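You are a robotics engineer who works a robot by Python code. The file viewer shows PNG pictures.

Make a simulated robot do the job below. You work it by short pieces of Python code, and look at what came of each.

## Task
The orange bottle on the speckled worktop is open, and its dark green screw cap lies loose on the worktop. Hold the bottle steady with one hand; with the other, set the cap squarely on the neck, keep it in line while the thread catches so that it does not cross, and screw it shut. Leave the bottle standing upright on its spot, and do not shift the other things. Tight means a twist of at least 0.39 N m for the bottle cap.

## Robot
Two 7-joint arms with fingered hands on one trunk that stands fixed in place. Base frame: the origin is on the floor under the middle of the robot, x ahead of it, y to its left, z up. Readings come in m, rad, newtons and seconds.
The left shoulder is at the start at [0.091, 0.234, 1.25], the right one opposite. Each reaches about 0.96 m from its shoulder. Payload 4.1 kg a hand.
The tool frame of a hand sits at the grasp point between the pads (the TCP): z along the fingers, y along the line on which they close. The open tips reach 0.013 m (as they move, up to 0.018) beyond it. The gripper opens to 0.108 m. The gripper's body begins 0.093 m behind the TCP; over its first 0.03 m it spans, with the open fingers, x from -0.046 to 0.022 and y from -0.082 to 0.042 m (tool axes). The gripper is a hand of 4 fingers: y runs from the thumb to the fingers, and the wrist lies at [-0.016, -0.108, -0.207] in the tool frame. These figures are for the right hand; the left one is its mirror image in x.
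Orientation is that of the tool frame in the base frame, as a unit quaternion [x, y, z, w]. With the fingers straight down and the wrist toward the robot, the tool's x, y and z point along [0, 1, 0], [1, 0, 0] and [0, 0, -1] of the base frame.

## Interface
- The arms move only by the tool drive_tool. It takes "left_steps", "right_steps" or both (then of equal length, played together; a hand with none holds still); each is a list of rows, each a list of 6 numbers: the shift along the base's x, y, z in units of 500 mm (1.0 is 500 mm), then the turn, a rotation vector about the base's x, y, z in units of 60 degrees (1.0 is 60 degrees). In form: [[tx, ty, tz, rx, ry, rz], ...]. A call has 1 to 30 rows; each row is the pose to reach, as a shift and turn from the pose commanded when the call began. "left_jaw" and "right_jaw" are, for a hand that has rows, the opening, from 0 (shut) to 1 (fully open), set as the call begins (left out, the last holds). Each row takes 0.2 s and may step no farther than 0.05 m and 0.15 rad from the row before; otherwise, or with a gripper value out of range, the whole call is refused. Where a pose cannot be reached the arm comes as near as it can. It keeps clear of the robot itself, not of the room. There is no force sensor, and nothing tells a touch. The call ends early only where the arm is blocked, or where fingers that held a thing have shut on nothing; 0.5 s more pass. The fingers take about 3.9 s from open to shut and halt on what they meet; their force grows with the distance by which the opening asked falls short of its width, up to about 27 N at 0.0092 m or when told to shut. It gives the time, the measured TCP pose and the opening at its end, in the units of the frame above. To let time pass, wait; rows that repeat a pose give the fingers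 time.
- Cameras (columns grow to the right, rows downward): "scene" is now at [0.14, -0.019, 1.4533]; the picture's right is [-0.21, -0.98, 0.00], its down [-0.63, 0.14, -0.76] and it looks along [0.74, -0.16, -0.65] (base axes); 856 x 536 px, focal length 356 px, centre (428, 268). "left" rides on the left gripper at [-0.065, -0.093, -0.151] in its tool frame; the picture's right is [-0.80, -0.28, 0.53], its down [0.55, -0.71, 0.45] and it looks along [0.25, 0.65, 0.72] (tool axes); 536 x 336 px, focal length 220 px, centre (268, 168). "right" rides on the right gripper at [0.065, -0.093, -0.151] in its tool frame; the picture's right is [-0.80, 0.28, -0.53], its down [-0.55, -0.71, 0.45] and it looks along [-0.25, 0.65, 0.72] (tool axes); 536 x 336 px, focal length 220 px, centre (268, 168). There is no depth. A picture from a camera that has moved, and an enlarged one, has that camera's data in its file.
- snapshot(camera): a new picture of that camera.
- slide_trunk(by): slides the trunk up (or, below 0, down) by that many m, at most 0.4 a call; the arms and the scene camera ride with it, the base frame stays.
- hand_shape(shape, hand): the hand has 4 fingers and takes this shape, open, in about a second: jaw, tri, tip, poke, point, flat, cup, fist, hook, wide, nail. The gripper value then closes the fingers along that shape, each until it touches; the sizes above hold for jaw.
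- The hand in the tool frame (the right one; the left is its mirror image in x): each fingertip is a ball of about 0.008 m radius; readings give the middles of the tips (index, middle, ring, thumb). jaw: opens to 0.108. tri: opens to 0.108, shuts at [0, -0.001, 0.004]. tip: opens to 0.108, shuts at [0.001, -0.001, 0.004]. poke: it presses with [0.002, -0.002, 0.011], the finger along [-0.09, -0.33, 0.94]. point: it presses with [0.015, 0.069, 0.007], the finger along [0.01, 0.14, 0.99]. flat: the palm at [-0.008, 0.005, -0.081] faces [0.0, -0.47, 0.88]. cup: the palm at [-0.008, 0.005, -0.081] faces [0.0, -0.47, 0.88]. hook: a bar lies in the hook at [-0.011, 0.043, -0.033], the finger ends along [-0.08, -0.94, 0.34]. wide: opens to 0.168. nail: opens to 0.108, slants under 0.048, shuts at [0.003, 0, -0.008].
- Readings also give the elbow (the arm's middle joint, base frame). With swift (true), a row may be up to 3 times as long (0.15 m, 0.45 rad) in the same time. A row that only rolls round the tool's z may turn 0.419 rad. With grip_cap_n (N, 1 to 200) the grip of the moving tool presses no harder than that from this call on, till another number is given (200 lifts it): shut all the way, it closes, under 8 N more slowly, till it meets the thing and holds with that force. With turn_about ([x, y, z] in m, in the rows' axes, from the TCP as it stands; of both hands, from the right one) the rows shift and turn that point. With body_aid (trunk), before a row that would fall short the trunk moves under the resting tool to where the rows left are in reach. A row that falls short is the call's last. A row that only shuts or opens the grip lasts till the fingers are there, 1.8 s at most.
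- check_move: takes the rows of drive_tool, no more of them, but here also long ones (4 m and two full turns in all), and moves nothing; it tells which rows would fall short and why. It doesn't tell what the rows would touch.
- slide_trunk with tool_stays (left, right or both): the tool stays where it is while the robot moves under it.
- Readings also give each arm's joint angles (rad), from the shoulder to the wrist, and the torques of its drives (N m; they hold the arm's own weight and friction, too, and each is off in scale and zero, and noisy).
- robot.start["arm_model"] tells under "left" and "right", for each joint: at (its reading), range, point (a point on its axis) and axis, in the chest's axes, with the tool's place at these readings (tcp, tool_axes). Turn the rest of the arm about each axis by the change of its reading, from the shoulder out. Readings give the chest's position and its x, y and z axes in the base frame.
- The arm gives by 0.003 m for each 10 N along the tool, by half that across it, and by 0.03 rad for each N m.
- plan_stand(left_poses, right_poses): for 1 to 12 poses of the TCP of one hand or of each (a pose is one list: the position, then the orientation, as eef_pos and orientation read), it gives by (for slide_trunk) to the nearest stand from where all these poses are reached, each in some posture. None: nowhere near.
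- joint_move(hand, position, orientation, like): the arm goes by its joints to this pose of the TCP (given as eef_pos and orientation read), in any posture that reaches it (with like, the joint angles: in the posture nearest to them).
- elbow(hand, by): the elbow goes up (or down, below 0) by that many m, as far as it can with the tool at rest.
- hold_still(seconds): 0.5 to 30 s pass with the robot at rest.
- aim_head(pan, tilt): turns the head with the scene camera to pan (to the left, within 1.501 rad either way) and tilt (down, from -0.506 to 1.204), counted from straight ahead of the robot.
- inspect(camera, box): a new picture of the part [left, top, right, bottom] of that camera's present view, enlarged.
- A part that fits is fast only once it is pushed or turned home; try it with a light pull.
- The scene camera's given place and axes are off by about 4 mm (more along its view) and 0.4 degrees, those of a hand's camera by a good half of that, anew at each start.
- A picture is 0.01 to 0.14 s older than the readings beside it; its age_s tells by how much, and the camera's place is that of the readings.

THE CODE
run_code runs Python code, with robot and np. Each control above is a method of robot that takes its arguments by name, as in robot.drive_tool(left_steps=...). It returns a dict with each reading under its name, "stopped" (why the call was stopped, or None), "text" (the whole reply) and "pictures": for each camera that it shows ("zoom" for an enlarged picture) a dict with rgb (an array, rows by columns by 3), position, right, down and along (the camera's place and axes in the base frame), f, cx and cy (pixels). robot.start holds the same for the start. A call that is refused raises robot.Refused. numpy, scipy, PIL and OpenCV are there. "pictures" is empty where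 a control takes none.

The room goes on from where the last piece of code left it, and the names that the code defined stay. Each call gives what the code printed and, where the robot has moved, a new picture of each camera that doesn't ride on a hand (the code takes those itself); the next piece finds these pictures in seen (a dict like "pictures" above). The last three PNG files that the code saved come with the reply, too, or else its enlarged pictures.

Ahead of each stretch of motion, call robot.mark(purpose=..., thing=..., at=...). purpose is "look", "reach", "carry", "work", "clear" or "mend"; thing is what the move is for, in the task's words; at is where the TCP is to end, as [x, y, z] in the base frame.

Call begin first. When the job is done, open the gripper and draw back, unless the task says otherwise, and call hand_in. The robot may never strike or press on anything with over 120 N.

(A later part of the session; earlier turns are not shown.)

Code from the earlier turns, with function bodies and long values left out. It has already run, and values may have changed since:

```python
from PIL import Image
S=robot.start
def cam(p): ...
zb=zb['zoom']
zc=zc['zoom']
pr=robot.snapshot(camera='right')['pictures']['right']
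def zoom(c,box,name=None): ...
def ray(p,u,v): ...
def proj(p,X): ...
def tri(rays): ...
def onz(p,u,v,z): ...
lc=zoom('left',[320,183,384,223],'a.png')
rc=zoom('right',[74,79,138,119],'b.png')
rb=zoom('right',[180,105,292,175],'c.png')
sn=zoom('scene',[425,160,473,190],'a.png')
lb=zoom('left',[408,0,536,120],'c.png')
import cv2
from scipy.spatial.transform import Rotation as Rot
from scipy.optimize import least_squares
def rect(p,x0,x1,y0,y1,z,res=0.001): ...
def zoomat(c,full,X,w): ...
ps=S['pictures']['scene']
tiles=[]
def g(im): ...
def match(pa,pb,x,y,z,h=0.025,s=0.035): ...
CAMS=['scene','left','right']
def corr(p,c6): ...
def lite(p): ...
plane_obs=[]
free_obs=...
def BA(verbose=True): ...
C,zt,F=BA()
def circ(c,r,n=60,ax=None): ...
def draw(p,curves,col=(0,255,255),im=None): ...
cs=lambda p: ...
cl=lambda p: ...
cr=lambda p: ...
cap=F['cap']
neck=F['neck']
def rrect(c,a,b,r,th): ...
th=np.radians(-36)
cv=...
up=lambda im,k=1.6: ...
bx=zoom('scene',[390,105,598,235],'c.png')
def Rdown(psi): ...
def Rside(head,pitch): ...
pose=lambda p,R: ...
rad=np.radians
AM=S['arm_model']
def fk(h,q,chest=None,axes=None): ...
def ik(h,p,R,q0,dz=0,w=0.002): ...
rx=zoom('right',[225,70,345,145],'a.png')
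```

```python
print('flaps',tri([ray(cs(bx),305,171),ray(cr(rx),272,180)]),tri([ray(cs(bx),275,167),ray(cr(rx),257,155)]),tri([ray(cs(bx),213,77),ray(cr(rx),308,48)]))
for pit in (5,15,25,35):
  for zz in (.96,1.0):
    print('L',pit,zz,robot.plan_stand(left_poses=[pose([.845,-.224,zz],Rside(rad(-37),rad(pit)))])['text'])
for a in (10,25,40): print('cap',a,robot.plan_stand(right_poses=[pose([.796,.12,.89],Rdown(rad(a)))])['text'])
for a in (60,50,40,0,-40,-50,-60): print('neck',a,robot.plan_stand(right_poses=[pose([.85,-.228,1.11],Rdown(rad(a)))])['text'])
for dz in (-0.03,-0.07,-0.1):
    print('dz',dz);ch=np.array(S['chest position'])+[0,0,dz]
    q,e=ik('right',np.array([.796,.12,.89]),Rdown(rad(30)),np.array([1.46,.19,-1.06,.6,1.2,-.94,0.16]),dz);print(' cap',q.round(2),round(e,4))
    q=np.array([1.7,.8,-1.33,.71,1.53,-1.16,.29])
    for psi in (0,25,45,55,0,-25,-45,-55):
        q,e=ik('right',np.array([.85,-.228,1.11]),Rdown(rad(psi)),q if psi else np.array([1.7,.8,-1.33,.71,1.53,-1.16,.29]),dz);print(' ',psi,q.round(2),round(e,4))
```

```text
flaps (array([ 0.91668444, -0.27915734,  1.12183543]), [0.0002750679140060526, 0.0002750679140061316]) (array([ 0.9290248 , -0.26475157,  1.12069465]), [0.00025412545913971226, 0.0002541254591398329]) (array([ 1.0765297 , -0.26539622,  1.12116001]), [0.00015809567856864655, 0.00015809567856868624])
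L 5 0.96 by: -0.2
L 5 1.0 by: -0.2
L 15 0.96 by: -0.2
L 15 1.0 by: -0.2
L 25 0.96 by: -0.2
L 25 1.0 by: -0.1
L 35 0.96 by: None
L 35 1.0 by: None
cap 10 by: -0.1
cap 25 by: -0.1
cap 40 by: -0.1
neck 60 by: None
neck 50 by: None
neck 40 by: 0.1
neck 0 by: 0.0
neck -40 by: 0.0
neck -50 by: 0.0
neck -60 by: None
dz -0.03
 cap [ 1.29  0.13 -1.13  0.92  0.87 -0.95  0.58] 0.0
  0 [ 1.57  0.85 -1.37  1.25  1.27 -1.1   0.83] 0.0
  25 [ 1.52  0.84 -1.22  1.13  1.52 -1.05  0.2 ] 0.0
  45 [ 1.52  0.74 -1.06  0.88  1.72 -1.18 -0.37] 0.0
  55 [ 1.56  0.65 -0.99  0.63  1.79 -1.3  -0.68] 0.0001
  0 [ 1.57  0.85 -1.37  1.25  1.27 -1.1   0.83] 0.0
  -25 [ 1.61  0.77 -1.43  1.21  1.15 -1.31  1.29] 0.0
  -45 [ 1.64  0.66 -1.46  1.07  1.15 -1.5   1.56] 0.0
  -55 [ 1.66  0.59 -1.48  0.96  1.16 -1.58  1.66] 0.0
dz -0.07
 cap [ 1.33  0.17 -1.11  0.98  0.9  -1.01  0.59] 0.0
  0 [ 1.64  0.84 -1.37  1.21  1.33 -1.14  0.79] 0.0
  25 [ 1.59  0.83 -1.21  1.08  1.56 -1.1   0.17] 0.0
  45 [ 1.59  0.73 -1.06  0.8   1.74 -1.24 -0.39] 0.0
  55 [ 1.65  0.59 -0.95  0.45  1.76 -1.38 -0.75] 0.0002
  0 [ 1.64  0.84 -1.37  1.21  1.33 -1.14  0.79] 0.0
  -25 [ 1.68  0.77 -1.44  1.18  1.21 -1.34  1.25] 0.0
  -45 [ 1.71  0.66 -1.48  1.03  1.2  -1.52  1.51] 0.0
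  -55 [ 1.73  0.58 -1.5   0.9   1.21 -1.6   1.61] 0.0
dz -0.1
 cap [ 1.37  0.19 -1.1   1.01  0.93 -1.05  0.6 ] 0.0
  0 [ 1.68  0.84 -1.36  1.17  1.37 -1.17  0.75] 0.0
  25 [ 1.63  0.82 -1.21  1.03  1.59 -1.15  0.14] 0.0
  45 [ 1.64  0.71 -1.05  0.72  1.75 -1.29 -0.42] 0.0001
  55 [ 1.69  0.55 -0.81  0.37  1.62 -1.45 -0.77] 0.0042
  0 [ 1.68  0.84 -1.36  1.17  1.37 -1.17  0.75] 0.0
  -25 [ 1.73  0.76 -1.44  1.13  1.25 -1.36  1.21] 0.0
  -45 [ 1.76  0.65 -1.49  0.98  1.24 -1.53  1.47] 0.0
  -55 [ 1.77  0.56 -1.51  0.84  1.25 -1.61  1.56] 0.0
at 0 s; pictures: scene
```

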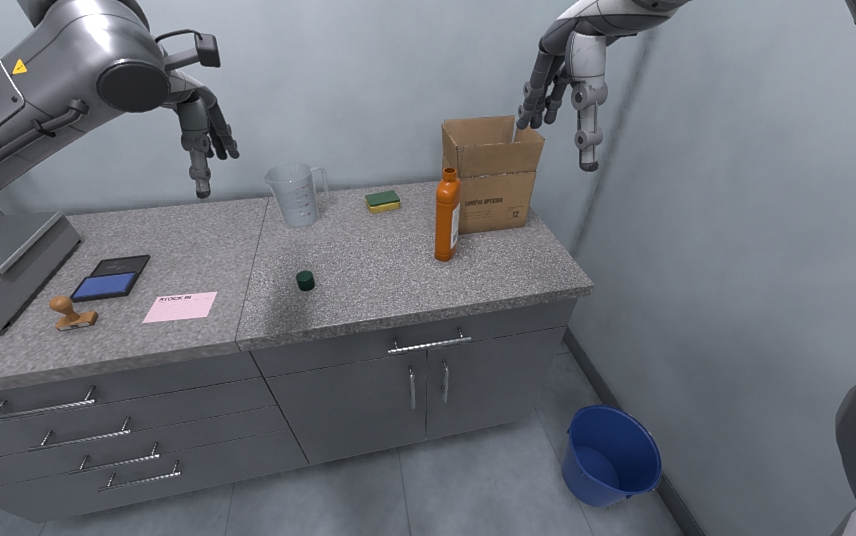

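```python
rng=np.random.default_rng(0)
def iks(h,p,R,dz,n=40):
    rg=np.array(AM[h]['range']);out=[];ch=np.array(S['chest position'])+[0,0,dz]
    for k in range(n):
        q0=rng.uniform(rg[:,0],rg[:,1]);q0[:2]=[1.3,.1];q0[3]=.9
        q,e=ik(h,np.array(p),R,q0,dz)
        if e<0.002:
            el=fk(h,q,ch)[2][3];out.append((np.sign(q[5]),q[2],q.round(2),el.round(3),np.min(np.minimum(q-rg[:,0],rg[:,1]-q)).round(2)))
    return sorted(out,key=lambda t:t[:2])
for pit in (12,25):
    print('pitch',pit)
    for o in iks('left',[.847,-.226,.995],Rside(rad(-37),rad(pit)),-0.09): print(o[2:])
def rows_to(p0,R0,ps_,Rs): return [[float(x) for x in list((np.array(p)-p0)/.5)+list((R*R0.inv()).as_rotvec()/(np.pi/3))] for p,R in zip(ps_,Rs)]
pL=np.array(S['left_eef_pos']);RL=Rot.from_quat(S['left_orientation']);pR=np.array(S['right_eef_pos']);RR=Rot.from_quat(S['right_orientation'])
print(robot.check_move(left_steps=rows_to(pL,RL,[[.66,.36,1.15],[.75,-.15,1.1],[.847,-.226,1.085]],[Rside(rad(-20),rad(25)),Rside(rad(-37),rad(22)),Rside(rad(-37),rad(22))]))['text'])
print(robot.check_move(right_steps=rows_to(pR,RR,[[.79,.12,1.08],[.796,.12,.98],[.8,0,1.2],[.85,-.228,1.2],[.85,-.228,1.2],[.85,-.228,1.2]],[Rdown(rad(a)) for a in (20,20,10,0,20,45)]))['text'])
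```

```text
pitch 12
(array([ 1.43, -0.06, -1.57,  0.76,  0.02, -1.08, -2.98]), array([0.435, 0.093, 1.067]), np.float64(0.02))
(array([ 1.43, -0.06, -1.57,  0.76,  0.02, -1.08, -2.98]), array([0.435, 0.093, 1.067]), np.float64(0.02))
(array([ 1.43, -0.06, -1.57,  0.76,  0.02, -1.08, -2.98]), array([0.435, 0.093, 1.067]), np.float64(0.02))
(array([ 1.2 , -0.23, -0.87,  0.61, -0.59, -0.95,  2.98]), array([0.395, 0.06 , 1.003]), np.float64(0.02))
(array([ 1.2 , -0.23, -0.87,  0.61, -0.59, -0.95,  2.98]), array([0.395, 0.06 , 1.003]), np.float64(0.02))
(array([ 1.2 , -0.23, -0.87,  0.61, -0.59, -0.95,  2.98]), array([0.395, 0.06 , 1.003]), np.float64(0.02))
(array([ 1.2 , -0.23, -0.87,  0.61, -0.59, -0.95,  2.98]), array([0.394, 0.06 , 1.003]), np.float64(0.02))
(array([ 1.17, -0.29, -0.67,  0.58, -0.77, -0.89,  2.93]), array([0.383, 0.047, 0.996]), np.float64(0.08))
(array([ 1.16, -0.31, -0.6 ,  0.57, -0.84, -0.87,  2.91]), array([0.379, 0.042, 0.994]), np.float64(0.09))
(array([ 1.16, -0.31, -0.59,  0.57, -0.84, -0.87,  2.91]), array([0.379, 0.042, 0.994]), np.float64(0.09))
(array([ 1.13, -0.38, -0.33,  0.54, -1.08, -0.8 ,  2.86]), array([0.365, 0.026, 0.991]), np.float64(0.02))
(array([ 1.13, -0.38, -0.33,  0.54, -1.08, -0.8 ,  2.86]), array([0.366, 0.026, 0.991]), np.float64(0.02))
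(array([ 1.13, -0.38, -0.33,  0.54, -1.08, -0.8 ,  2.86]), array([0.365, 0.026, 0.991]), np.float64(0.02))
(array([ 1.13, -0.38, -0.33,  0.54, -1.08, -0.8 ,  2.86]), array([0.365, 0.026, 0.991]), np.float64(0.02))
(array([ 1.13, -0.38, -0.33,  0.54, -1.08, -0.8 ,  2.86]), array([0.365, 0.026, 0.991]), np.float64(0.02))
(array([ 1.9 , -0.24, -2.41,  0.54, -2.07,  0.8 ,  0.28]), array([3.980e-01, 1.000e-03, 1.185e+00]), np.float64(0.15))
(array([ 1.74, -0.1 , -1.8 ,  0.64, -2.64,  0.97,  0.12]), array([0.428, 0.047, 1.166]), np.float64(0.22))
(array([ 1.66, -0.06, -1.57,  0.68, -2.84,  1.03,  0.02]), array([0.436, 0.065, 1.149]), np.float64(0.02))
(array([ 1.35, -0.08, -0.87,  0.83,  2.84,  1.07, -0.37]), array([0.434, 0.095, 1.059]), np.float64(0.02))
(array([ 1.09, -0.35, -0.12,  0.94,  2.27,  0.85, -0.83]), array([0.372, 0.046, 0.979]), np.float64(0.05))
(array([ 1.08, -0.36, -0.1 ,  0.95,  2.26,  0.84, -0.84]), array([0.369, 0.043, 0.978]), np.float64(0.04))
(array([ 1.08, -0.38, -0.05,  0.95,  2.22,  0.82, -0.87]), array([0.364, 0.038, 0.976]), np.float64(0.02))
(array([ 1.08, -0.38, -0.05,  0.95,  2.22,  0.82, -0.87]), array([0.365, 0.038, 0.976]), np.float64(0.02))
(array([ 1.08, -0.38, -0.05,  0.95,  2.22,  0.82, -0.87]), array([0.364, 0.038, 0.976]), np.float64(0.02))
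pitch 25
(array([ 1.77, -0.04, -2.09,  0.9 ,  0.74, -0.99, -2.94]), array([0.439, 0.069, 1.177]), np.float64(0.07))
(array([ 1.73, -0.03, -2.01,  0.89,  0.68, -1.01, -2.98]), array([0.441, 0.074, 1.166]), np.float64(0.02))
(array([ 1.73, -0.03, -2.01,  0.89,  0.68, -1.01, -2.98]), array([0.441, 0.074, 1.166]), np.float64(0.02))
(array([ 1.48, -0.06, -1.48,  0.79,  0.25, -1.12,  2.98]), array([0.438, 0.086, 1.088]), np.float64(0.02))
(array([ 1.48, -0.06, -1.48,  0.78,  0.25, -1.12,  2.98]), array([0.438, 0.086, 1.088]), np.float64(0.02))
(array([ 1.48, -0.06, -1.48,  0.79,  0.25, -1.12,  2.98]), array([0.438, 0.086, 1.088]), np.float64(0.02))
(array([ 1.45, -0.07, -1.41,  0.77,  0.19, -1.12,  2.94]), array([0.435, 0.084, 1.079]), np.float64(0.06))
(array([ 1.28, -0.24, -0.82,  0.63, -0.33, -1.05,  2.66]), array([0.4  , 0.049, 1.027]), np.float64(0.16))
(array([ 1.24, -0.33, -0.55,  0.58, -0.57, -0.99,  2.57]), array([0.383, 0.029, 1.02 ]), np.float64(0.08))
(array([ 1.23, -0.36, -0.45,  0.56, -0.66, -0.97,  2.54]), array([0.378, 0.023, 1.019]), np.float64(0.05))
(array([ 1.23, -0.38, -0.36,  0.55, -0.74, -0.95,  2.52]), array([0.374, 0.017, 1.019]), np.float64(0.02))
(array([ 1.23, -0.38, -0.36,  0.55, -0.74, -0.95,  2.52]), array([0.374, 0.017, 1.019]), np.float64(0.02))
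(array([ 1.23, -0.38, -0.36,  0.55, -0.74, -0.95,  2.52]), array([0.374, 0.017, 1.019]), np.float64(0.02))
(array([ 1.23, -0.38, -0.36,  0.55, -0.74, -0.95,  2.52]), array([0.374, 0.017, 1.019]), np.float64(0.02))
(array([ 1.23, -0.38, -0.36,  0.55, -0.74, -0.95,  2.52]), array([0.374, 0.017, 1.019]), np.float64(0.02))
(array([ 1.23, -0.38, -0.36,  0.55, -0.74, -0.95,  2.52]), array([0.374, 0.017, 1.019]), np.float64(0.02))
(array([ 1.23, -0.38, -0.36,  0.55, -0.74, -0.95,  2.52]), array([0.374, 0.017, 1.019]), np.float64(0.02))
(array([ 1.89, -0.16, -2.19,  0.5 , -1.93,  0.8 , -0.2 ]), array([0.411, 0.021, 1.198]), np.float64(0.24))
(array([ 1.84, -0.12, -1.97,  0.52, -2.15,  0.87, -0.22]), array([0.419, 0.033, 1.192]), np.float64(0.28))
(array([ 1.82, -0.11, -1.9 ,  0.53, -2.22,  0.89, -0.24]), array([0.422, 0.037, 1.189]), np.float64(0.29))
(array([ 1.81, -0.1 , -1.84,  0.54, -2.27,  0.9 , -0.25]), array([0.424, 0.041, 1.187]), np.float64(0.3))
(array([ 1.72, -0.06, -1.54,  0.59, -2.56,  0.99, -0.33]), array([0.434, 0.059, 1.168]), np.float64(0.3))
(array([ 1.6 , -0.05, -1.23,  0.65, -2.84,  1.06, -0.44]), array([0.441, 0.075, 1.14 ]), np.float64(0.02))
(array([ 1.33, -0.15, -0.56,  0.79,  2.84,  1.11, -0.79]), array([0.426, 0.078, 1.056]), np.float64(0.02))
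(array([ 1.33, -0.15, -0.56,  0.79,  2.84,  1.11, -0.79]), array([0.426, 0.078, 1.056]), np.float64(0.02))
(array([ 1.33, -0.15, -0.56,  0.79,  2.84,  1.11, -0.79]), array([0.426, 0.078, 1.056]), np.float64(0.02))
(array([ 1.27, -0.21, -0.37,  0.83,  2.69,  1.09, -0.89]), array([0.413, 0.068, 1.035]), np.float64(0.18))
(array([ 1.18, -0.37,  0.  ,  0.89,  2.39,  0.99, -1.11]), array([0.381, 0.034, 1.007]), np.float64(0.04))
(array([ 1.18, -0.38,  0.04,  0.9 ,  2.36,  0.98, -1.12]), array([0.377, 0.031, 1.006]), np.float64(0.02))
(array([ 1.18, -0.38,  0.04,  0.9 ,  2.36,  0.98, -1.12]), array([0.377, 0.031, 1.006]), np.float64(0.02))
(array([ 1.18, -0.38,  0.04,  0.9 ,  2.36,  0.98, -1.12]), array([0.377, 0.031, 1.006]), np.float64(0.02))
every row is in reach
left fingertips at the last pose, as now bent (base frame): [[0.886, -0.18, 1.093], [0.88, -0.176, 1.075], [0.873, -0.169, 1.06], [0.807, -0.273, 1.078]]
right hand would fall short: row 5, 6 (row 5: joint 7 at its end (1 is at the shoulder); short by 0.001 m and 0.227 rad; another posture of the arm reaches the last pose; with body_aid the robot looks for a place from which the rows are in reach)
right fingertips at the last pose, as now bent (base frame): [[0.885, -0.179, 1.198], [0.899, -0.191, 1.198], [0.912, -0.204, 1.202], [0.81, -0.276, 1.2]]
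at 0 s; pictures: scene
```

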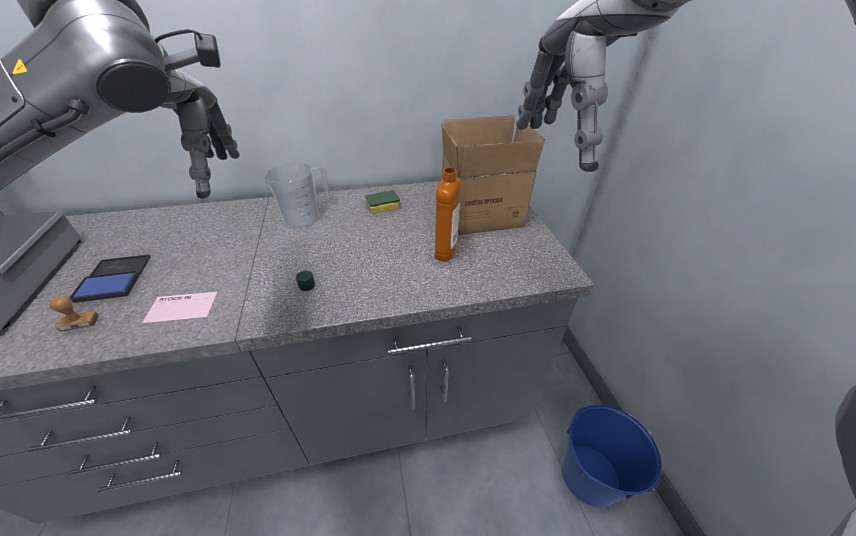

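```python
from scipy.interpolate import PchipInterpolator, CubicSpline
from scipy.spatial.transform import Slerp
cmd={'left':[pL.copy(),RL],'right':[pR.copy(),RR]}
def path(h,wps,n=None,vmax=0.04,wmax=0.12):
    p0,R0=cmd[h];P=np.array([p0]+[w[0] for w in wps],float);Rs=Rot.concatenate([R0]+[w[1] for w in wps])
    d=np.array([max(np.linalg.norm(P[i+1]-P[i])/vmax,(Rs[i+1]*Rs[i].inv()).magnitude()/wmax,1e-3) for i in range(len(wps))])
    s=np.r_[0,np.cumsum(d)]
    if n is None:n=int(np.ceil(s[-1]))+2
    v=np.minimum(1,np.minimum(np.arange(1,n+1),np.arange(n,0,-1))/3);t=np.clip(np.cumsum(v)/v.sum()*s[-1],0,s[-1])
    return PchipInterpolator(s,P)(t),Slerp(s,Rs)(t)
def show(r):
    print('t',r['t'],'stopped',r['stopped'],'chest',r['chest position'])
    for h in ('left','right'):
        R=Rot.from_quat(r[h+'_orientation'])
        print(h,r[h+'_eef_pos'],'err mm',((np.array(r[h+'_eef_pos'])-cmd[h][0])*1e3).round(1),'mrad',((R*cmd[h][1].inv()).as_rotvec()*1e3).round(1),'w',r[h+'_grip_width'],'\n  q',r[h+'_joint angles'],'tau',r[h+'_joint torques'])
log=[]
def drive(left=None,right=None,check=False,quiet=False,**kw):
    global last
    a={}
    for h,t in (('left',left),('right',right)):
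        if t is not None:a[h+'_steps']=rows_to(*cmd[h],t[0],t[1])
    if check: print(robot.check_move(**a)['text']);return
    r=robot.drive_tool(**a,**kw);last=r
    for h,t in (('left',left),('right',right)):
        if t is not None:cmd[h]=[np.array(t[0][-1]),t[1][-1]]
    log.append((r,{h:list(cmd[h]) for h in cmd}))
    if not quiet or r['stopped']: show(r)
    if r['stopped']: print(r['text'])
    return r
robot.mark(purpose='reach',thing='orange bottle',at=[.67,.36,1.08])
r=drive(left=path('left',[([.67,.36,1.15],Rside(rad(-37),rad(25)))]))
robot.mark(purpose='reach',thing='dark green screw cap',at=[.796,.12,.89])
r=robot.slide_trunk(by=-0.07)
for h in cmd: cmd[h][0]=cmd[h][0]+[0,0,-.07]
show(r)
qg,e=ik('right',np.array([.79,.117,.985]),Rdown(rad(35)),np.array([1.4,0.25,-1.1,1.1,0.95,-1.05,0.6]),-.07);print(qg.round(2),e)
for t in np.linspace(0,1,9):
    a=fk('right',np.array(r['right_joint angles'])*(1-t)+qg*t,r['chest position']);print(a[0].round(3),a[1].apply([0,0,1]).round(2),a[2][5].round(2))
```

```text
t 3.8 stopped None chest [0.0041, 0.0005, 1.234]
left [0.6694, 0.361, 1.1502] err mm [-0.6  1.   0.2] mrad [2.4 1.5 3. ] w 0.1075 
  q [0.337, 0.85, -0.094, 2.232, 0.321, -1.239, 1.995] tau [14.71, 10.69, 5.66, 5.9, -1.18, 1.22, -0.26]
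right [0.4991, -0.2422, 1.3005] err mm [0.2 0.  1.4] mrad [0. 0. 0.] w 0.1078 
  q [1.403, 1.276, -0.471, 1.972, -1.67, 1.887, -2.204] tau [14.15, 5.54, 5.35, -2.06, 0.14, -0.57, -0.29]
t 5.2 stopped None chest [0.0036, 0.0007, 1.165]
left [0.6692, 0.3614, 1.0826] err mm [-0.8  1.4  2.6] mrad [-1.9 -2.9  3.1] w 0.1075 
  q [0.332, 0.857, -0.099, 2.232, 0.312, -1.227, 2.009] tau [14.25, 11.01, 5.87, 6.21, -1.23, 1.3, -0.26]
right [0.4988, -0.2419, 1.232] err mm [-0.1  0.3  2.9] mrad [0. 0. 0.] w 0.1078 
  q [1.403, 1.276, -0.469, 1.974, -1.67, 1.888, -2.204] tau [13.78, 5.52, 5.29, -1.98, 0.05, -0.66, -0.25]
[ 1.45  0.25 -1.07  1.08  1.06 -1.11  0.51] 5.681831050824413e-06
[ 0.493 -0.241  1.233] [ 0.  0. -1.] [ 0.38 -0.26  1.44]
[ 0.475 -0.099  1.265] [-0.27  0.55 -0.79] [ 0.43 -0.24  1.44]
[ 0.465 -0.004  1.359] [-0.49  0.85 -0.18] [ 0.48 -0.22  1.44]
[0.518 0.035 1.465] [-0.32  0.8   0.5 ] [ 0.53 -0.2   1.43]
[0.64  0.04  1.511] [0.24 0.54 0.81] [ 0.59 -0.16  1.41]
[0.78  0.044 1.455] [0.81 0.28 0.51] [ 0.64 -0.12  1.37]
[0.871 0.063 1.311] [ 0.98  0.13 -0.16] [ 0.68 -0.07  1.32]
[0.872 0.092 1.135] [ 0.63  0.05 -0.77] [ 0.7  -0.01  1.26]
[0.789 0.118 0.985] [ 0.  0. -1.] [0.71 0.04 1.19]
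at 5 s; pictures: scene
```

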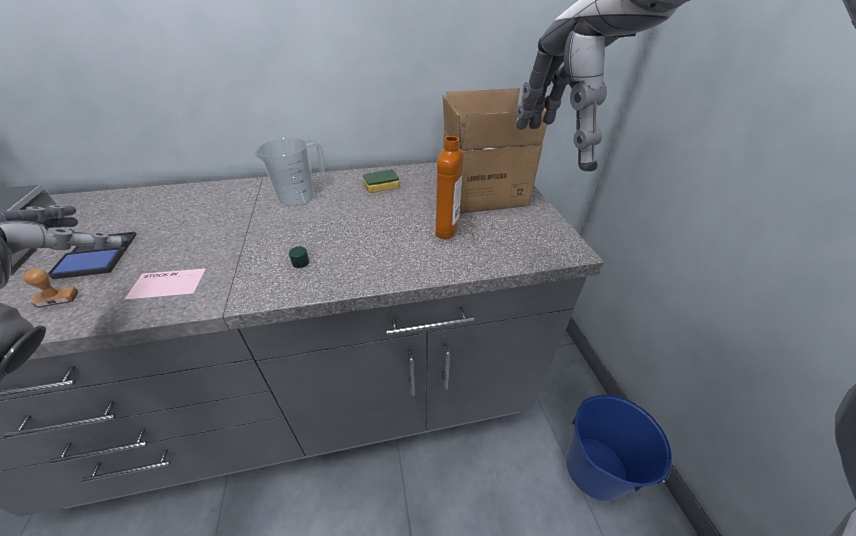

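```python
def snap(c): return robot.snapshot(camera=c)['pictures'][c]
def add_view(c,thr=0.7):
    full=snap(c);H,W=full['rgb'].shape[:2];res=[]
    for o,d in zip(plane_obs,tiles):
        ref=cs(d['scene']);X=onz(ref,*o[0][2],zt)
        if (X-full['position'])@np.array(full['along'])<.05: continue
        u,v=proj(full,X)
        if not(10<u<W-10 and 10<v<H-10): continue
        w=int(np.clip(full['f']*0.25/((X-full['position'])@np.array(full['along'])),W/6,W))
        p=zoomat(c,full,X,w)
        dx,dy,m=match(ref,corr(p,C[c]),X[0],X[1],zt,s=0.02)
        res.append(np.round([X[0],X[1],dx*1e3,dy*1e3,m],2).tolist())
        if m>thr:o.append((c,lite(p),proj(corr(p,C[c]),X+[dx,dy,0])))
    print(c,res);return full
f1=add_view('left');f2=add_view('right');f3=add_view('scene')
C,zt,F=BA()
Image.fromarray(up(np.vstack([f1['rgb'],f2['rgb']]))).save('a.png')
```

```text
left []
right [[0.76, 0.04, 0.33, -0.53, 0.93], [0.76, -0.11, 0.44, -1.05, 0.96], [0.76, -0.26, 0.66, -1.41, 0.94], [0.76, -0.39, 0.73, -1.89, 0.98], [0.88, 0.09, 0.29, -0.4, 0.94], [0.88, -0.03, 0.54, -0.7, 0.95], [0.88, -0.13, 0.58, -0.9, 0.95], [0.98, -0.03, 0.38, -0.61, 0.94], [0.98, -0.17, 0.58, -1.01, 0.96], [0.75, 0.16, 0.32, -0.19, 0.96]]
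scene [[0.76, 0.04, 0.45, -0.01, 0.96], [0.76, -0.11, 0.46, -0.22, 0.95], [0.76, -0.26, 0.42, -0.31, 0.95], [0.76, -0.39, 0.44, -0.45, 0.93], [0.88, 0.09, 0.72, 0.0, 0.92], [0.88, -0.03, 0.74, -0.08, 0.98], [0.88, -0.13, 0.63, -0.18, 0.96], [0.98, -0.03, 0.88, -0.06, 0.98], [0.98, -0.17, 0.82, -0.26, 0.98], [0.75, 0.16, 0.49, 0.11, 0.94]]
rms 0.5219519670897902 z 0.8698387034891494 0.0020491450153218493
{'scene': array([ 0.0031, -0.0021,  0.0104, -0.0062,  0.0065, -0.0086]), 'left': array([ 0.0004,  0.0004, -0.0012,  0.0011,  0.0011, -0.0015]), 'right': array([-0.0012, -0.0007, -0.0033,  0.0006,  0.0068, -0.0028])}
{'cap': array([0.7935, 0.1173, 0.9033]), 'neck': array([ 0.8457, -0.2278,  1.1029])} [0.0022 0.0016 0.0022 0.0027 0.0016 0.0021]
at 5 s; pictures: a.png
```

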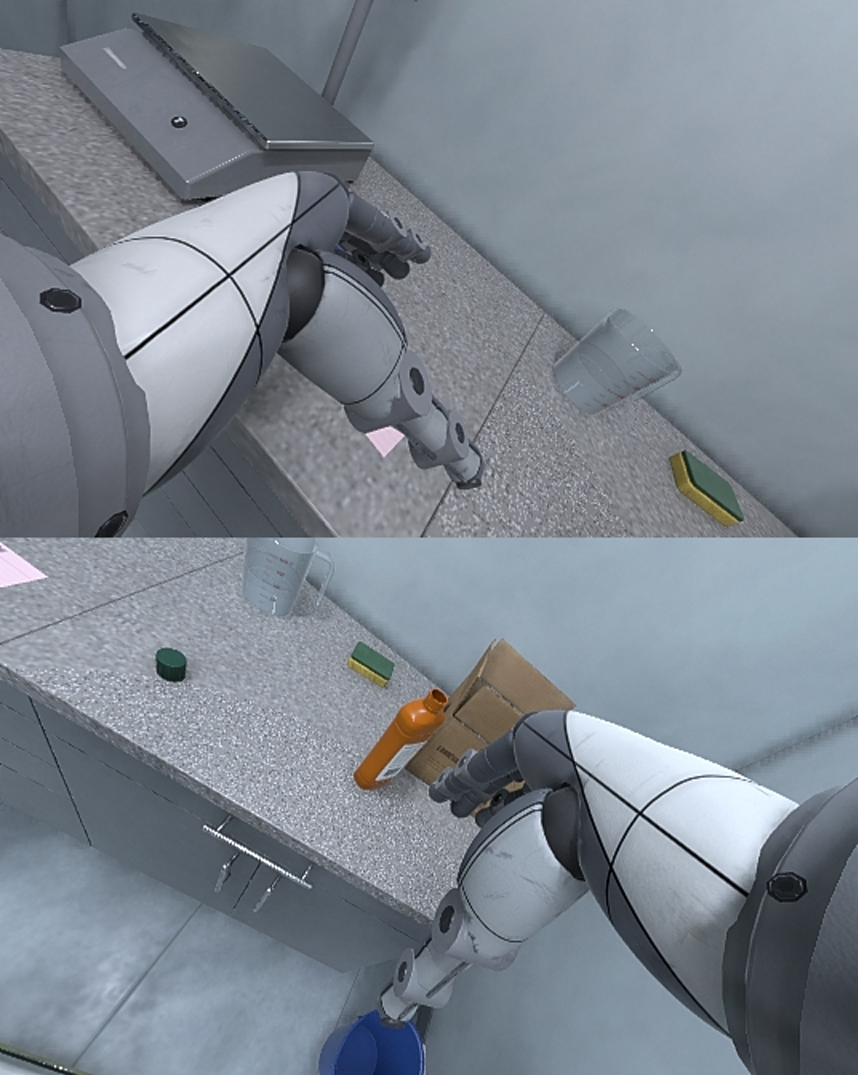

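```python
robot.mark(purpose='reach',thing='dark green screw cap',at=[.794,.118,.893])
r=robot.hand_shape(shape='tri',hand='right');print(r['right_fingertips'])
tgt=np.array([.793,.118,.965])
qg,e=ik('right',tgt,Rdown(rad(35)),np.array([1.4,0.25,-1.1,1.1,0.95,-1.05,0.6]),-.07)
try:
    r=robot.joint_move(hand='right',position=tgt.tolist(),orientation=Rdown(rad(35)).as_quat().tolist(),like=qg.tolist())
    cmd['right']=[tgt,Rdown(rad(35))];show(r);last=r
except robot.Refused as ex: print('refused',ex)
```

```text
[[0.0097, 0.0608, 0.0044], [-0.0097, 0.0621, 0.0043], [-0.0275, -0.0082, -0.0566], [-0.0072, -0.0606, 0.0022]]
t 10.9 stopped None chest [0.0049, 0.0034, 1.1641]
left [0.6674, 0.3619, 1.0812] err mm [-2.6  1.9  1.2] mrad [-0.9 -3.2  1.5] w 0.1075 
  q [0.333, 0.859, -0.099, 2.238, 0.312, -1.23, 2.009] tau [14.39, 11.14, 6.12, 5.9, -1.3, 1.28, -0.22]
right [0.7922, 0.117, 0.9649] err mm [-0.8 -1.  -0.1] mrad [-5.3  2.8 -0.5] w 0.1055 
  q [1.436, 0.26, -1.103, 1.1, 1.052, -1.086, 0.532] tau [24.56, 6.09, 6.38, 2.92, -1.13, 0.74, -0.27]
at 11 s; pictures: scene
```

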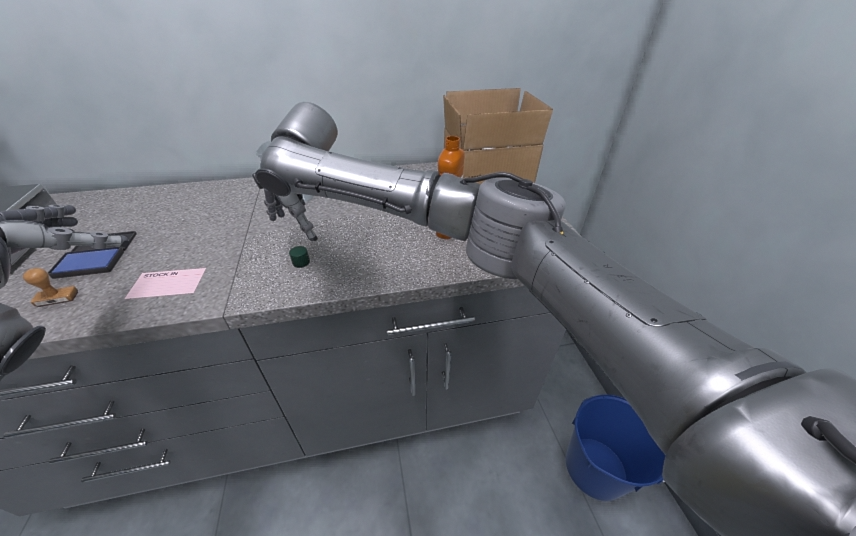

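```python
f2=add_view('right')
rc2=zoomat('right',f2,F['cap'],96)
cap=F['cap'];cv=[circ(cap,.0183),circ([cap[0],cap[1],zt],.0183)]
Image.fromarray(up(np.vstack([f2['rgb'],draw(cr(rc2),cv)]))).save('a.png')
def tips(r,h): return np.array(r[h+'_eef_pos'])+Rot.from_quat(r[h+'_orientation']).apply(r[h+'_fingertips'])
def balls(p,X,rr=.008): return [circ(x,rr,ax=x-np.array(p['position'])) for x in X]
s2=zoom('scene',[225,185,369,275])
Image.fromarray(draw(cs(s2),cv+balls(s2,tips(last,'right')))).save('b.png')
Image.fromarray(rc2['rgb']).save('c.png')
```

```text
right [[0.87, 0.09, -1.78, 2.71, 0.31], [0.88, -0.03, -1.51, 1.71, 0.62], [0.97, -0.03, -0.98, 1.44, 0.95], [0.75, 0.16, -1.87, 2.92, 0.98]]
at 11 s; pictures: a.png, b.png, c.png
```

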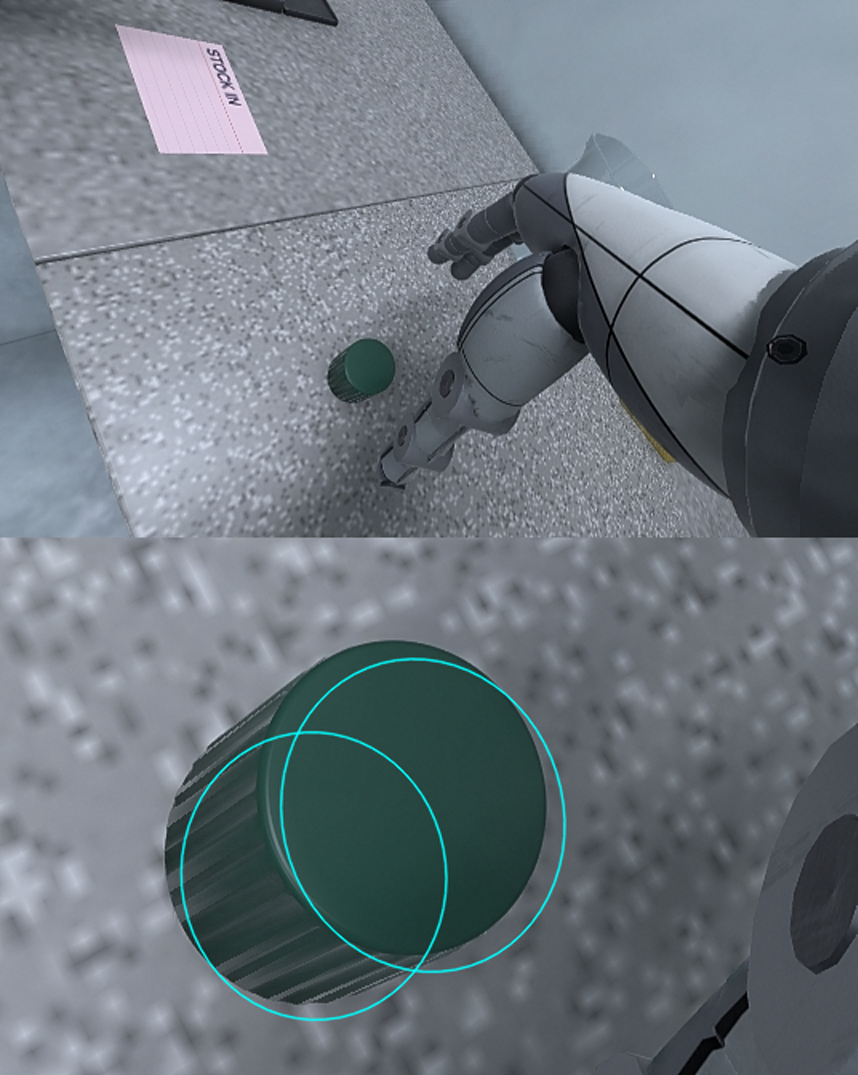

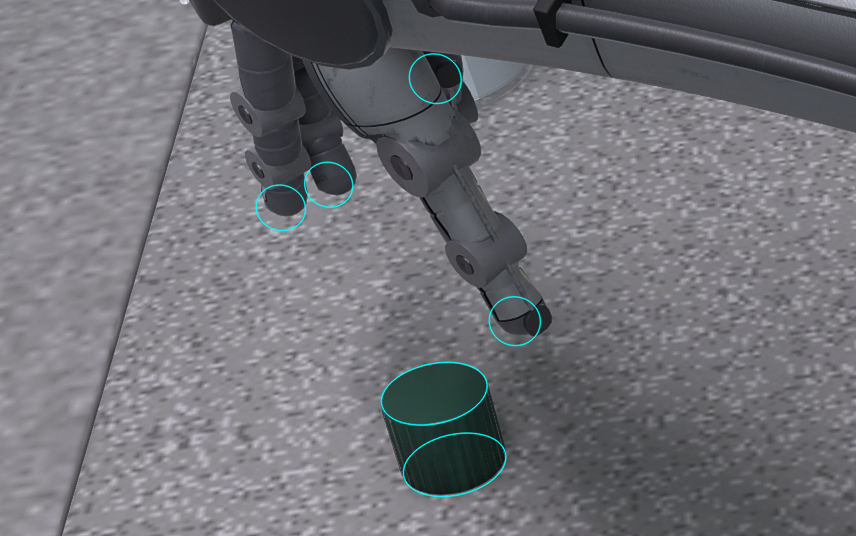

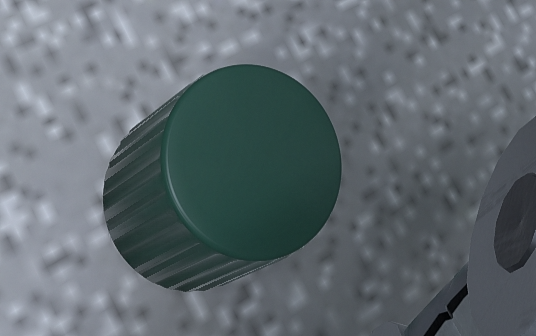

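```python
free_obs['cap'].append(('right',lite(rc2),(251.5,162.5)))
def vkey(c,p): return (c,)+tuple(np.round(p['position'],4))
def BA(verbose=True):
    names=list(free_obs);allo=plane_obs+[free_obs[n] for n in names]
    keys=sorted({vkey(c,p) for o in allo for c,p,uv in o});nP=len(plane_obs);nF=len(names)
    def un(v): return {c:v[6*i:6*i+6] for i,c in enumerate(CAMS)},v[18],v[19:19+2*nP].reshape(-1,2),v[19+2*nP:19+2*nP+3*nF].reshape(-1,3),dict(zip(keys,v[19+2*nP+3*nF:].reshape(-1,6)))
    def f(v):
        C,z,P,F,V=un(v);r=[]
        for c in CAMS:
            k=1 if c=='scene' else .6
            r+=list(C[c]/(k*np.array([.003,.003,.006,.005,.005,.005])))
        for k in keys: r+=list(V[k]/np.array([.0005]*3+[.0015]*3))
        for o,X in zip(allo,[[a,b,z] for a,b in P]+list(F)):
            for c,p,uv in o:
                r+=list((proj(corr(p,C[c]+V[vkey(c,p)]),X)-uv)/p['f']/0.0003)
        return np.array(r)
    v0=np.concatenate([np.zeros(18),[.868]]+[onz(o[0][1],*o[0][2],.868)[:2] for o in plane_obs]+[tri([ray(p,*uv) for c,p,uv in free_obs[n]])[0] for n in names]+[np.zeros(6*len(keys))])
    s=least_squares(f,v0,x_scale=0.001,method='lm')
    C,z,P,F,V=un(s.x);sd=np.sqrt(np.diag(np.linalg.inv(s.jac.T@s.jac)))
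    if verbose:
        print('rms',np.sqrt(np.mean(s.fun[18+6*len(keys):]**2)),'z',z,sd[18]);print({c:np.round(C[c],4) for c in C})
        print(dict(zip(names,np.round(F,4))),np.round(un(sd)[3],4))
        print([ (k[0],(V[k]*1e3).round(1).tolist()) for k in keys])
    return C,z,dict(zip(names,F))
C,zt,F=BA()
cap=F['cap'];cv=[circ(cap,.0183),circ([cap[0],cap[1],zt],.0183)]
Image.fromarray(draw(cs(s2),cv+balls(s2,tips(last,'right')))).save('b.png')
r3=zoom('right',[130,130,430,318])
Image.fromarray(up(draw(cr(r3),cv+balls(r3,tips(last,'right'))))).save('a.png')
```

```text
rms 0.2719527023465278 z 0.8687372279903772 0.00221375406980155
{'scene': array([ 0.0045, -0.0017,  0.009 , -0.0086,  0.0036, -0.0078]), 'left': array([-0.0003,  0.001 , -0.0016, -0.0019,  0.0021,  0.0007]), 'right': array([ 0.0003,  0.0012, -0.0025,  0.0008,  0.0002, -0.0016])}
{'cap': array([0.7911, 0.1187, 0.9021]), 'neck': array([ 0.8451, -0.2277,  1.1005])} [[0.0018 0.0013 0.0022]
 [0.0022 0.0015 0.0021]]
[('left', [-0.0, 0.1, -0.0, -0.5, 0.5, 0.2]), ('right', [-0.5, 0.0, 0.4, 0.3, 0.0, -0.1]), ('right', [0.2, 0.1, -0.5, -0.1, 1.0, -0.7]), ('right', [0.3, -0.1, 0.1, 0.0, -1.0, 0.3]), ('scene', [0.0, -0.0, 0.0, -0.5, 0.2, -0.4]), ('scene', [0.1, -0.0, 0.0, -0.3, 0.2, -0.3])]
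at 11 s; pictures: b.png, a.png
```

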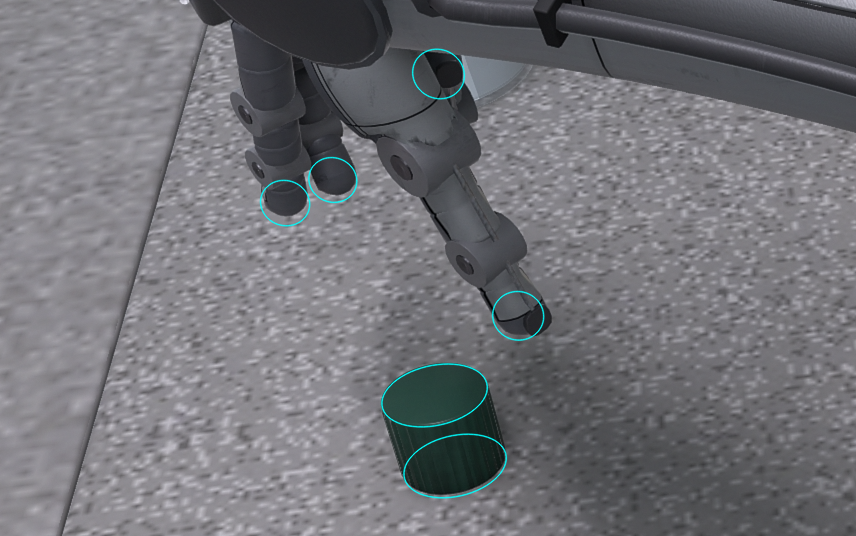

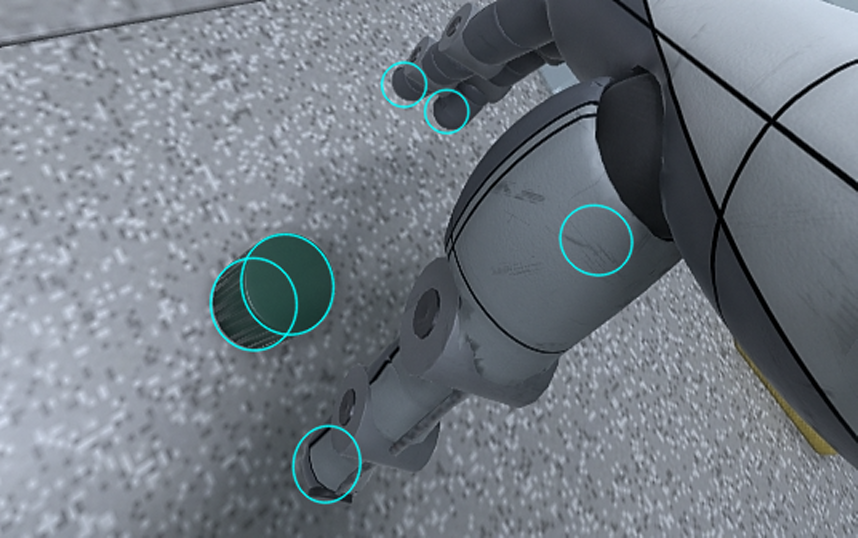

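```python
tgt=np.array([.7907,.1188,.895])
robot.mark(purpose='reach',thing='dark green screw cap',at=tgt.tolist())
r=drive(right=path('right',[(tgt,Rdown(rad(35)))],n=8),right_jaw=0.52)
print(r['right_fingertips'],tips(r,'right'))
r3=zoom('right',[180,160,380,285]);s2=zoom('scene',[250,215,346,275])
Image.fromarray(up(draw(cr(r3),cv+balls(r3,tips(last,'right'))))).save('a.png')
Image.fromarray(draw(cs(s2),cv+balls(s2,tips(last,'right')))).save('b.png')
```

```text
t 13.0 stopped None chest [0.0049, 0.0036, 1.1641]
left [0.6674, 0.3621, 1.0811] err mm [-2.6  2.1  1.1] mrad [-0.9 -3.2  1.5] w 0.1075 
  q [0.333, 0.859, -0.099, 2.238, 0.312, -1.23, 2.009] tau [13.9, 10.52, 5.85, 6.15, -1.35, 1.25, -0.16]
right [0.7929, 0.1182, 0.8955] err mm [ 2.2 -0.6  0.5] mrad [-6.2  1.  -0.5] w 0.0552 
  q [1.344, 0.218, -1.138, 1.058, 0.976, -1.0, 0.532] tau [24.13, 5.34, 6.24, 3.76, -1.17, 0.67, -0.24]
[[0.009, 0.0356, 0.0037], [-0.0099, 0.0355, 0.0041], [-0.0268, -0.0068, -0.0587], [-0.0027, -0.0358, 0.0031]] [[0.8169085  0.14595702 0.89160264]
 [0.82765974 0.13041056 0.89128898]
 [0.80274847 0.09270897 0.95435053]
 [0.76510964 0.09544809 0.89256975]]
at 13 s; pictures: scene, a.png, b.png
```

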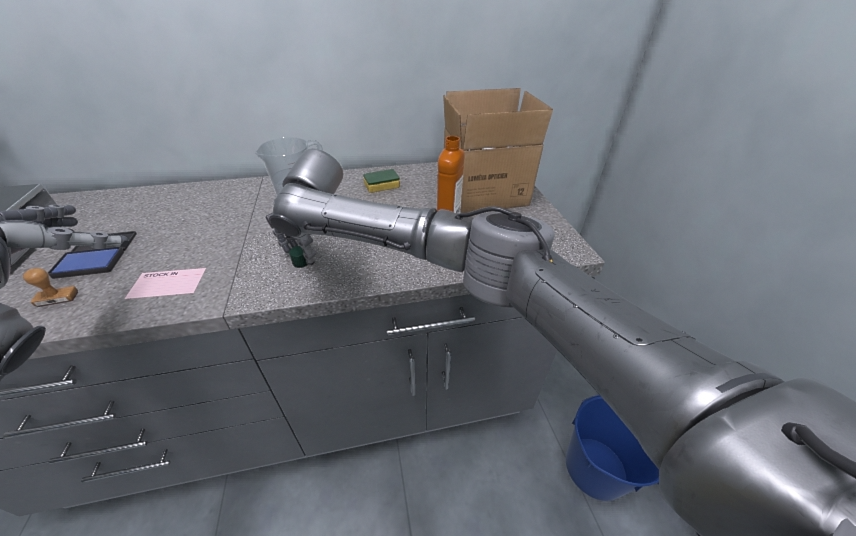

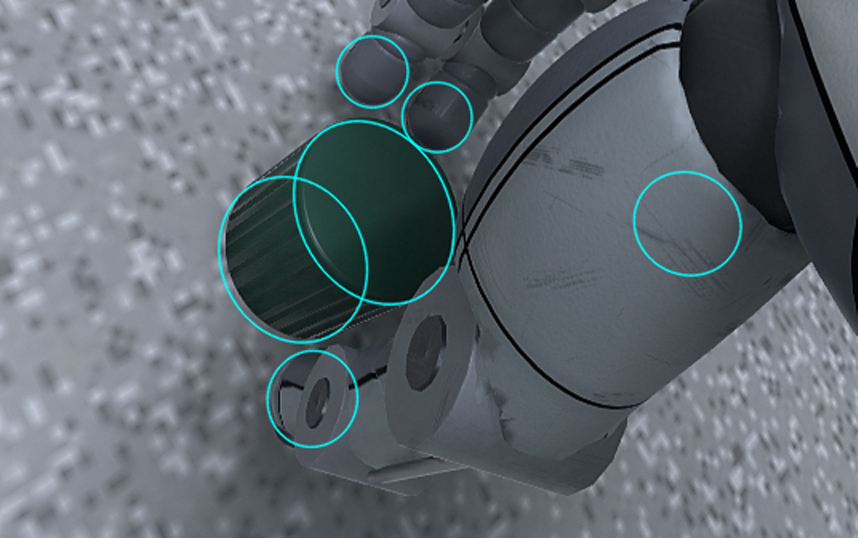

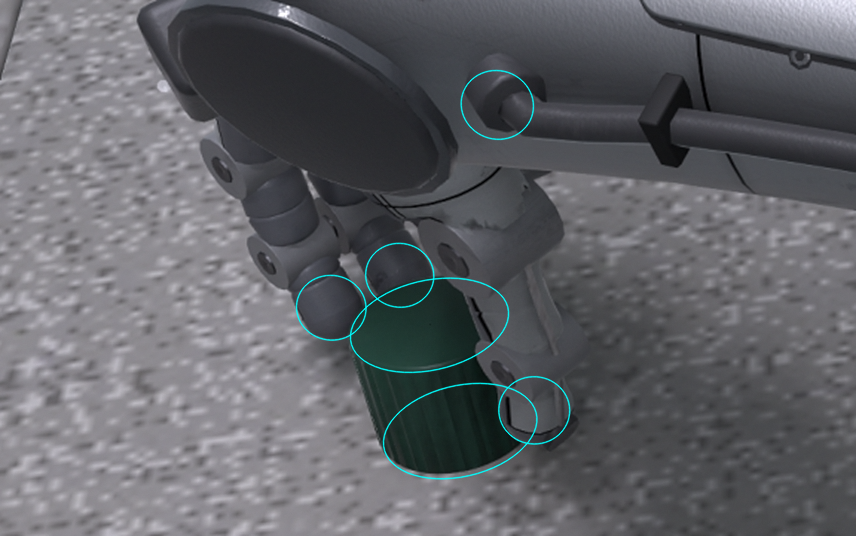

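```python
tgt=np.array([.7897,.119,.892])
robot.mark(purpose='reach',thing='dark green screw cap',at=tgt.tolist())
r=drive(right=([tgt]*4,[Rdown(rad(35))]*4),right_jaw=0.0,grip_cap_n=15)
print(r['right_fingertips'],tips(r,'right'))
r3=zoom('right',[180,160,380,285]);s2=zoom('scene',[250,215,346,275])
Image.fromarray(up(draw(cr(r3),cv+balls(r3,tips(last,'right'))))).save('a.png')
Image.fromarray(draw(cs(s2),cv+balls(s2,tips(last,'right')))).save('b.png')
g0=zoom('right',[210,180,330,255]);Image.fromarray(up(g0['rgb'])).save('c.png')
```

```text
t 14.9 stopped None chest [0.0047, 0.0035, 1.1642]
left [0.6673, 0.362, 1.0812] err mm [-2.7  2.   1.2] mrad [-0.9 -3.2  1.5] w 0.1075 
  q [0.333, 0.859, -0.101, 2.238, 0.312, -1.23, 2.009] tau [14.62, 11.03, 6.33, 6.59, -1.35, 1.35, -0.24]
right [0.7915, 0.1191, 0.8918] err mm [ 1.8  0.1 -0.2] mrad [-5.3  2.8 -0.5] w 0.029 
  q [1.337, 0.216, -1.14, 1.059, 0.969, -0.997, 0.538] tau [23.44, 4.12, 5.77, 3.27, -0.88, 0.5, -0.31]
[[0.0085, 0.0207, 0.0037], [-0.0097, 0.0198, 0.0045], [-0.0276, -0.0064, -0.0655], [-0.0028, -0.0237, 0.0029]] [[0.80357919 0.13791027 0.88796637]
 [0.81327187 0.12247695 0.88722161]
 [0.80225783 0.0931645  0.95740936]
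 [0.77367702 0.10320566 0.88903392]]
at 15 s; pictures: scene, a.png, b.png, c.png
```

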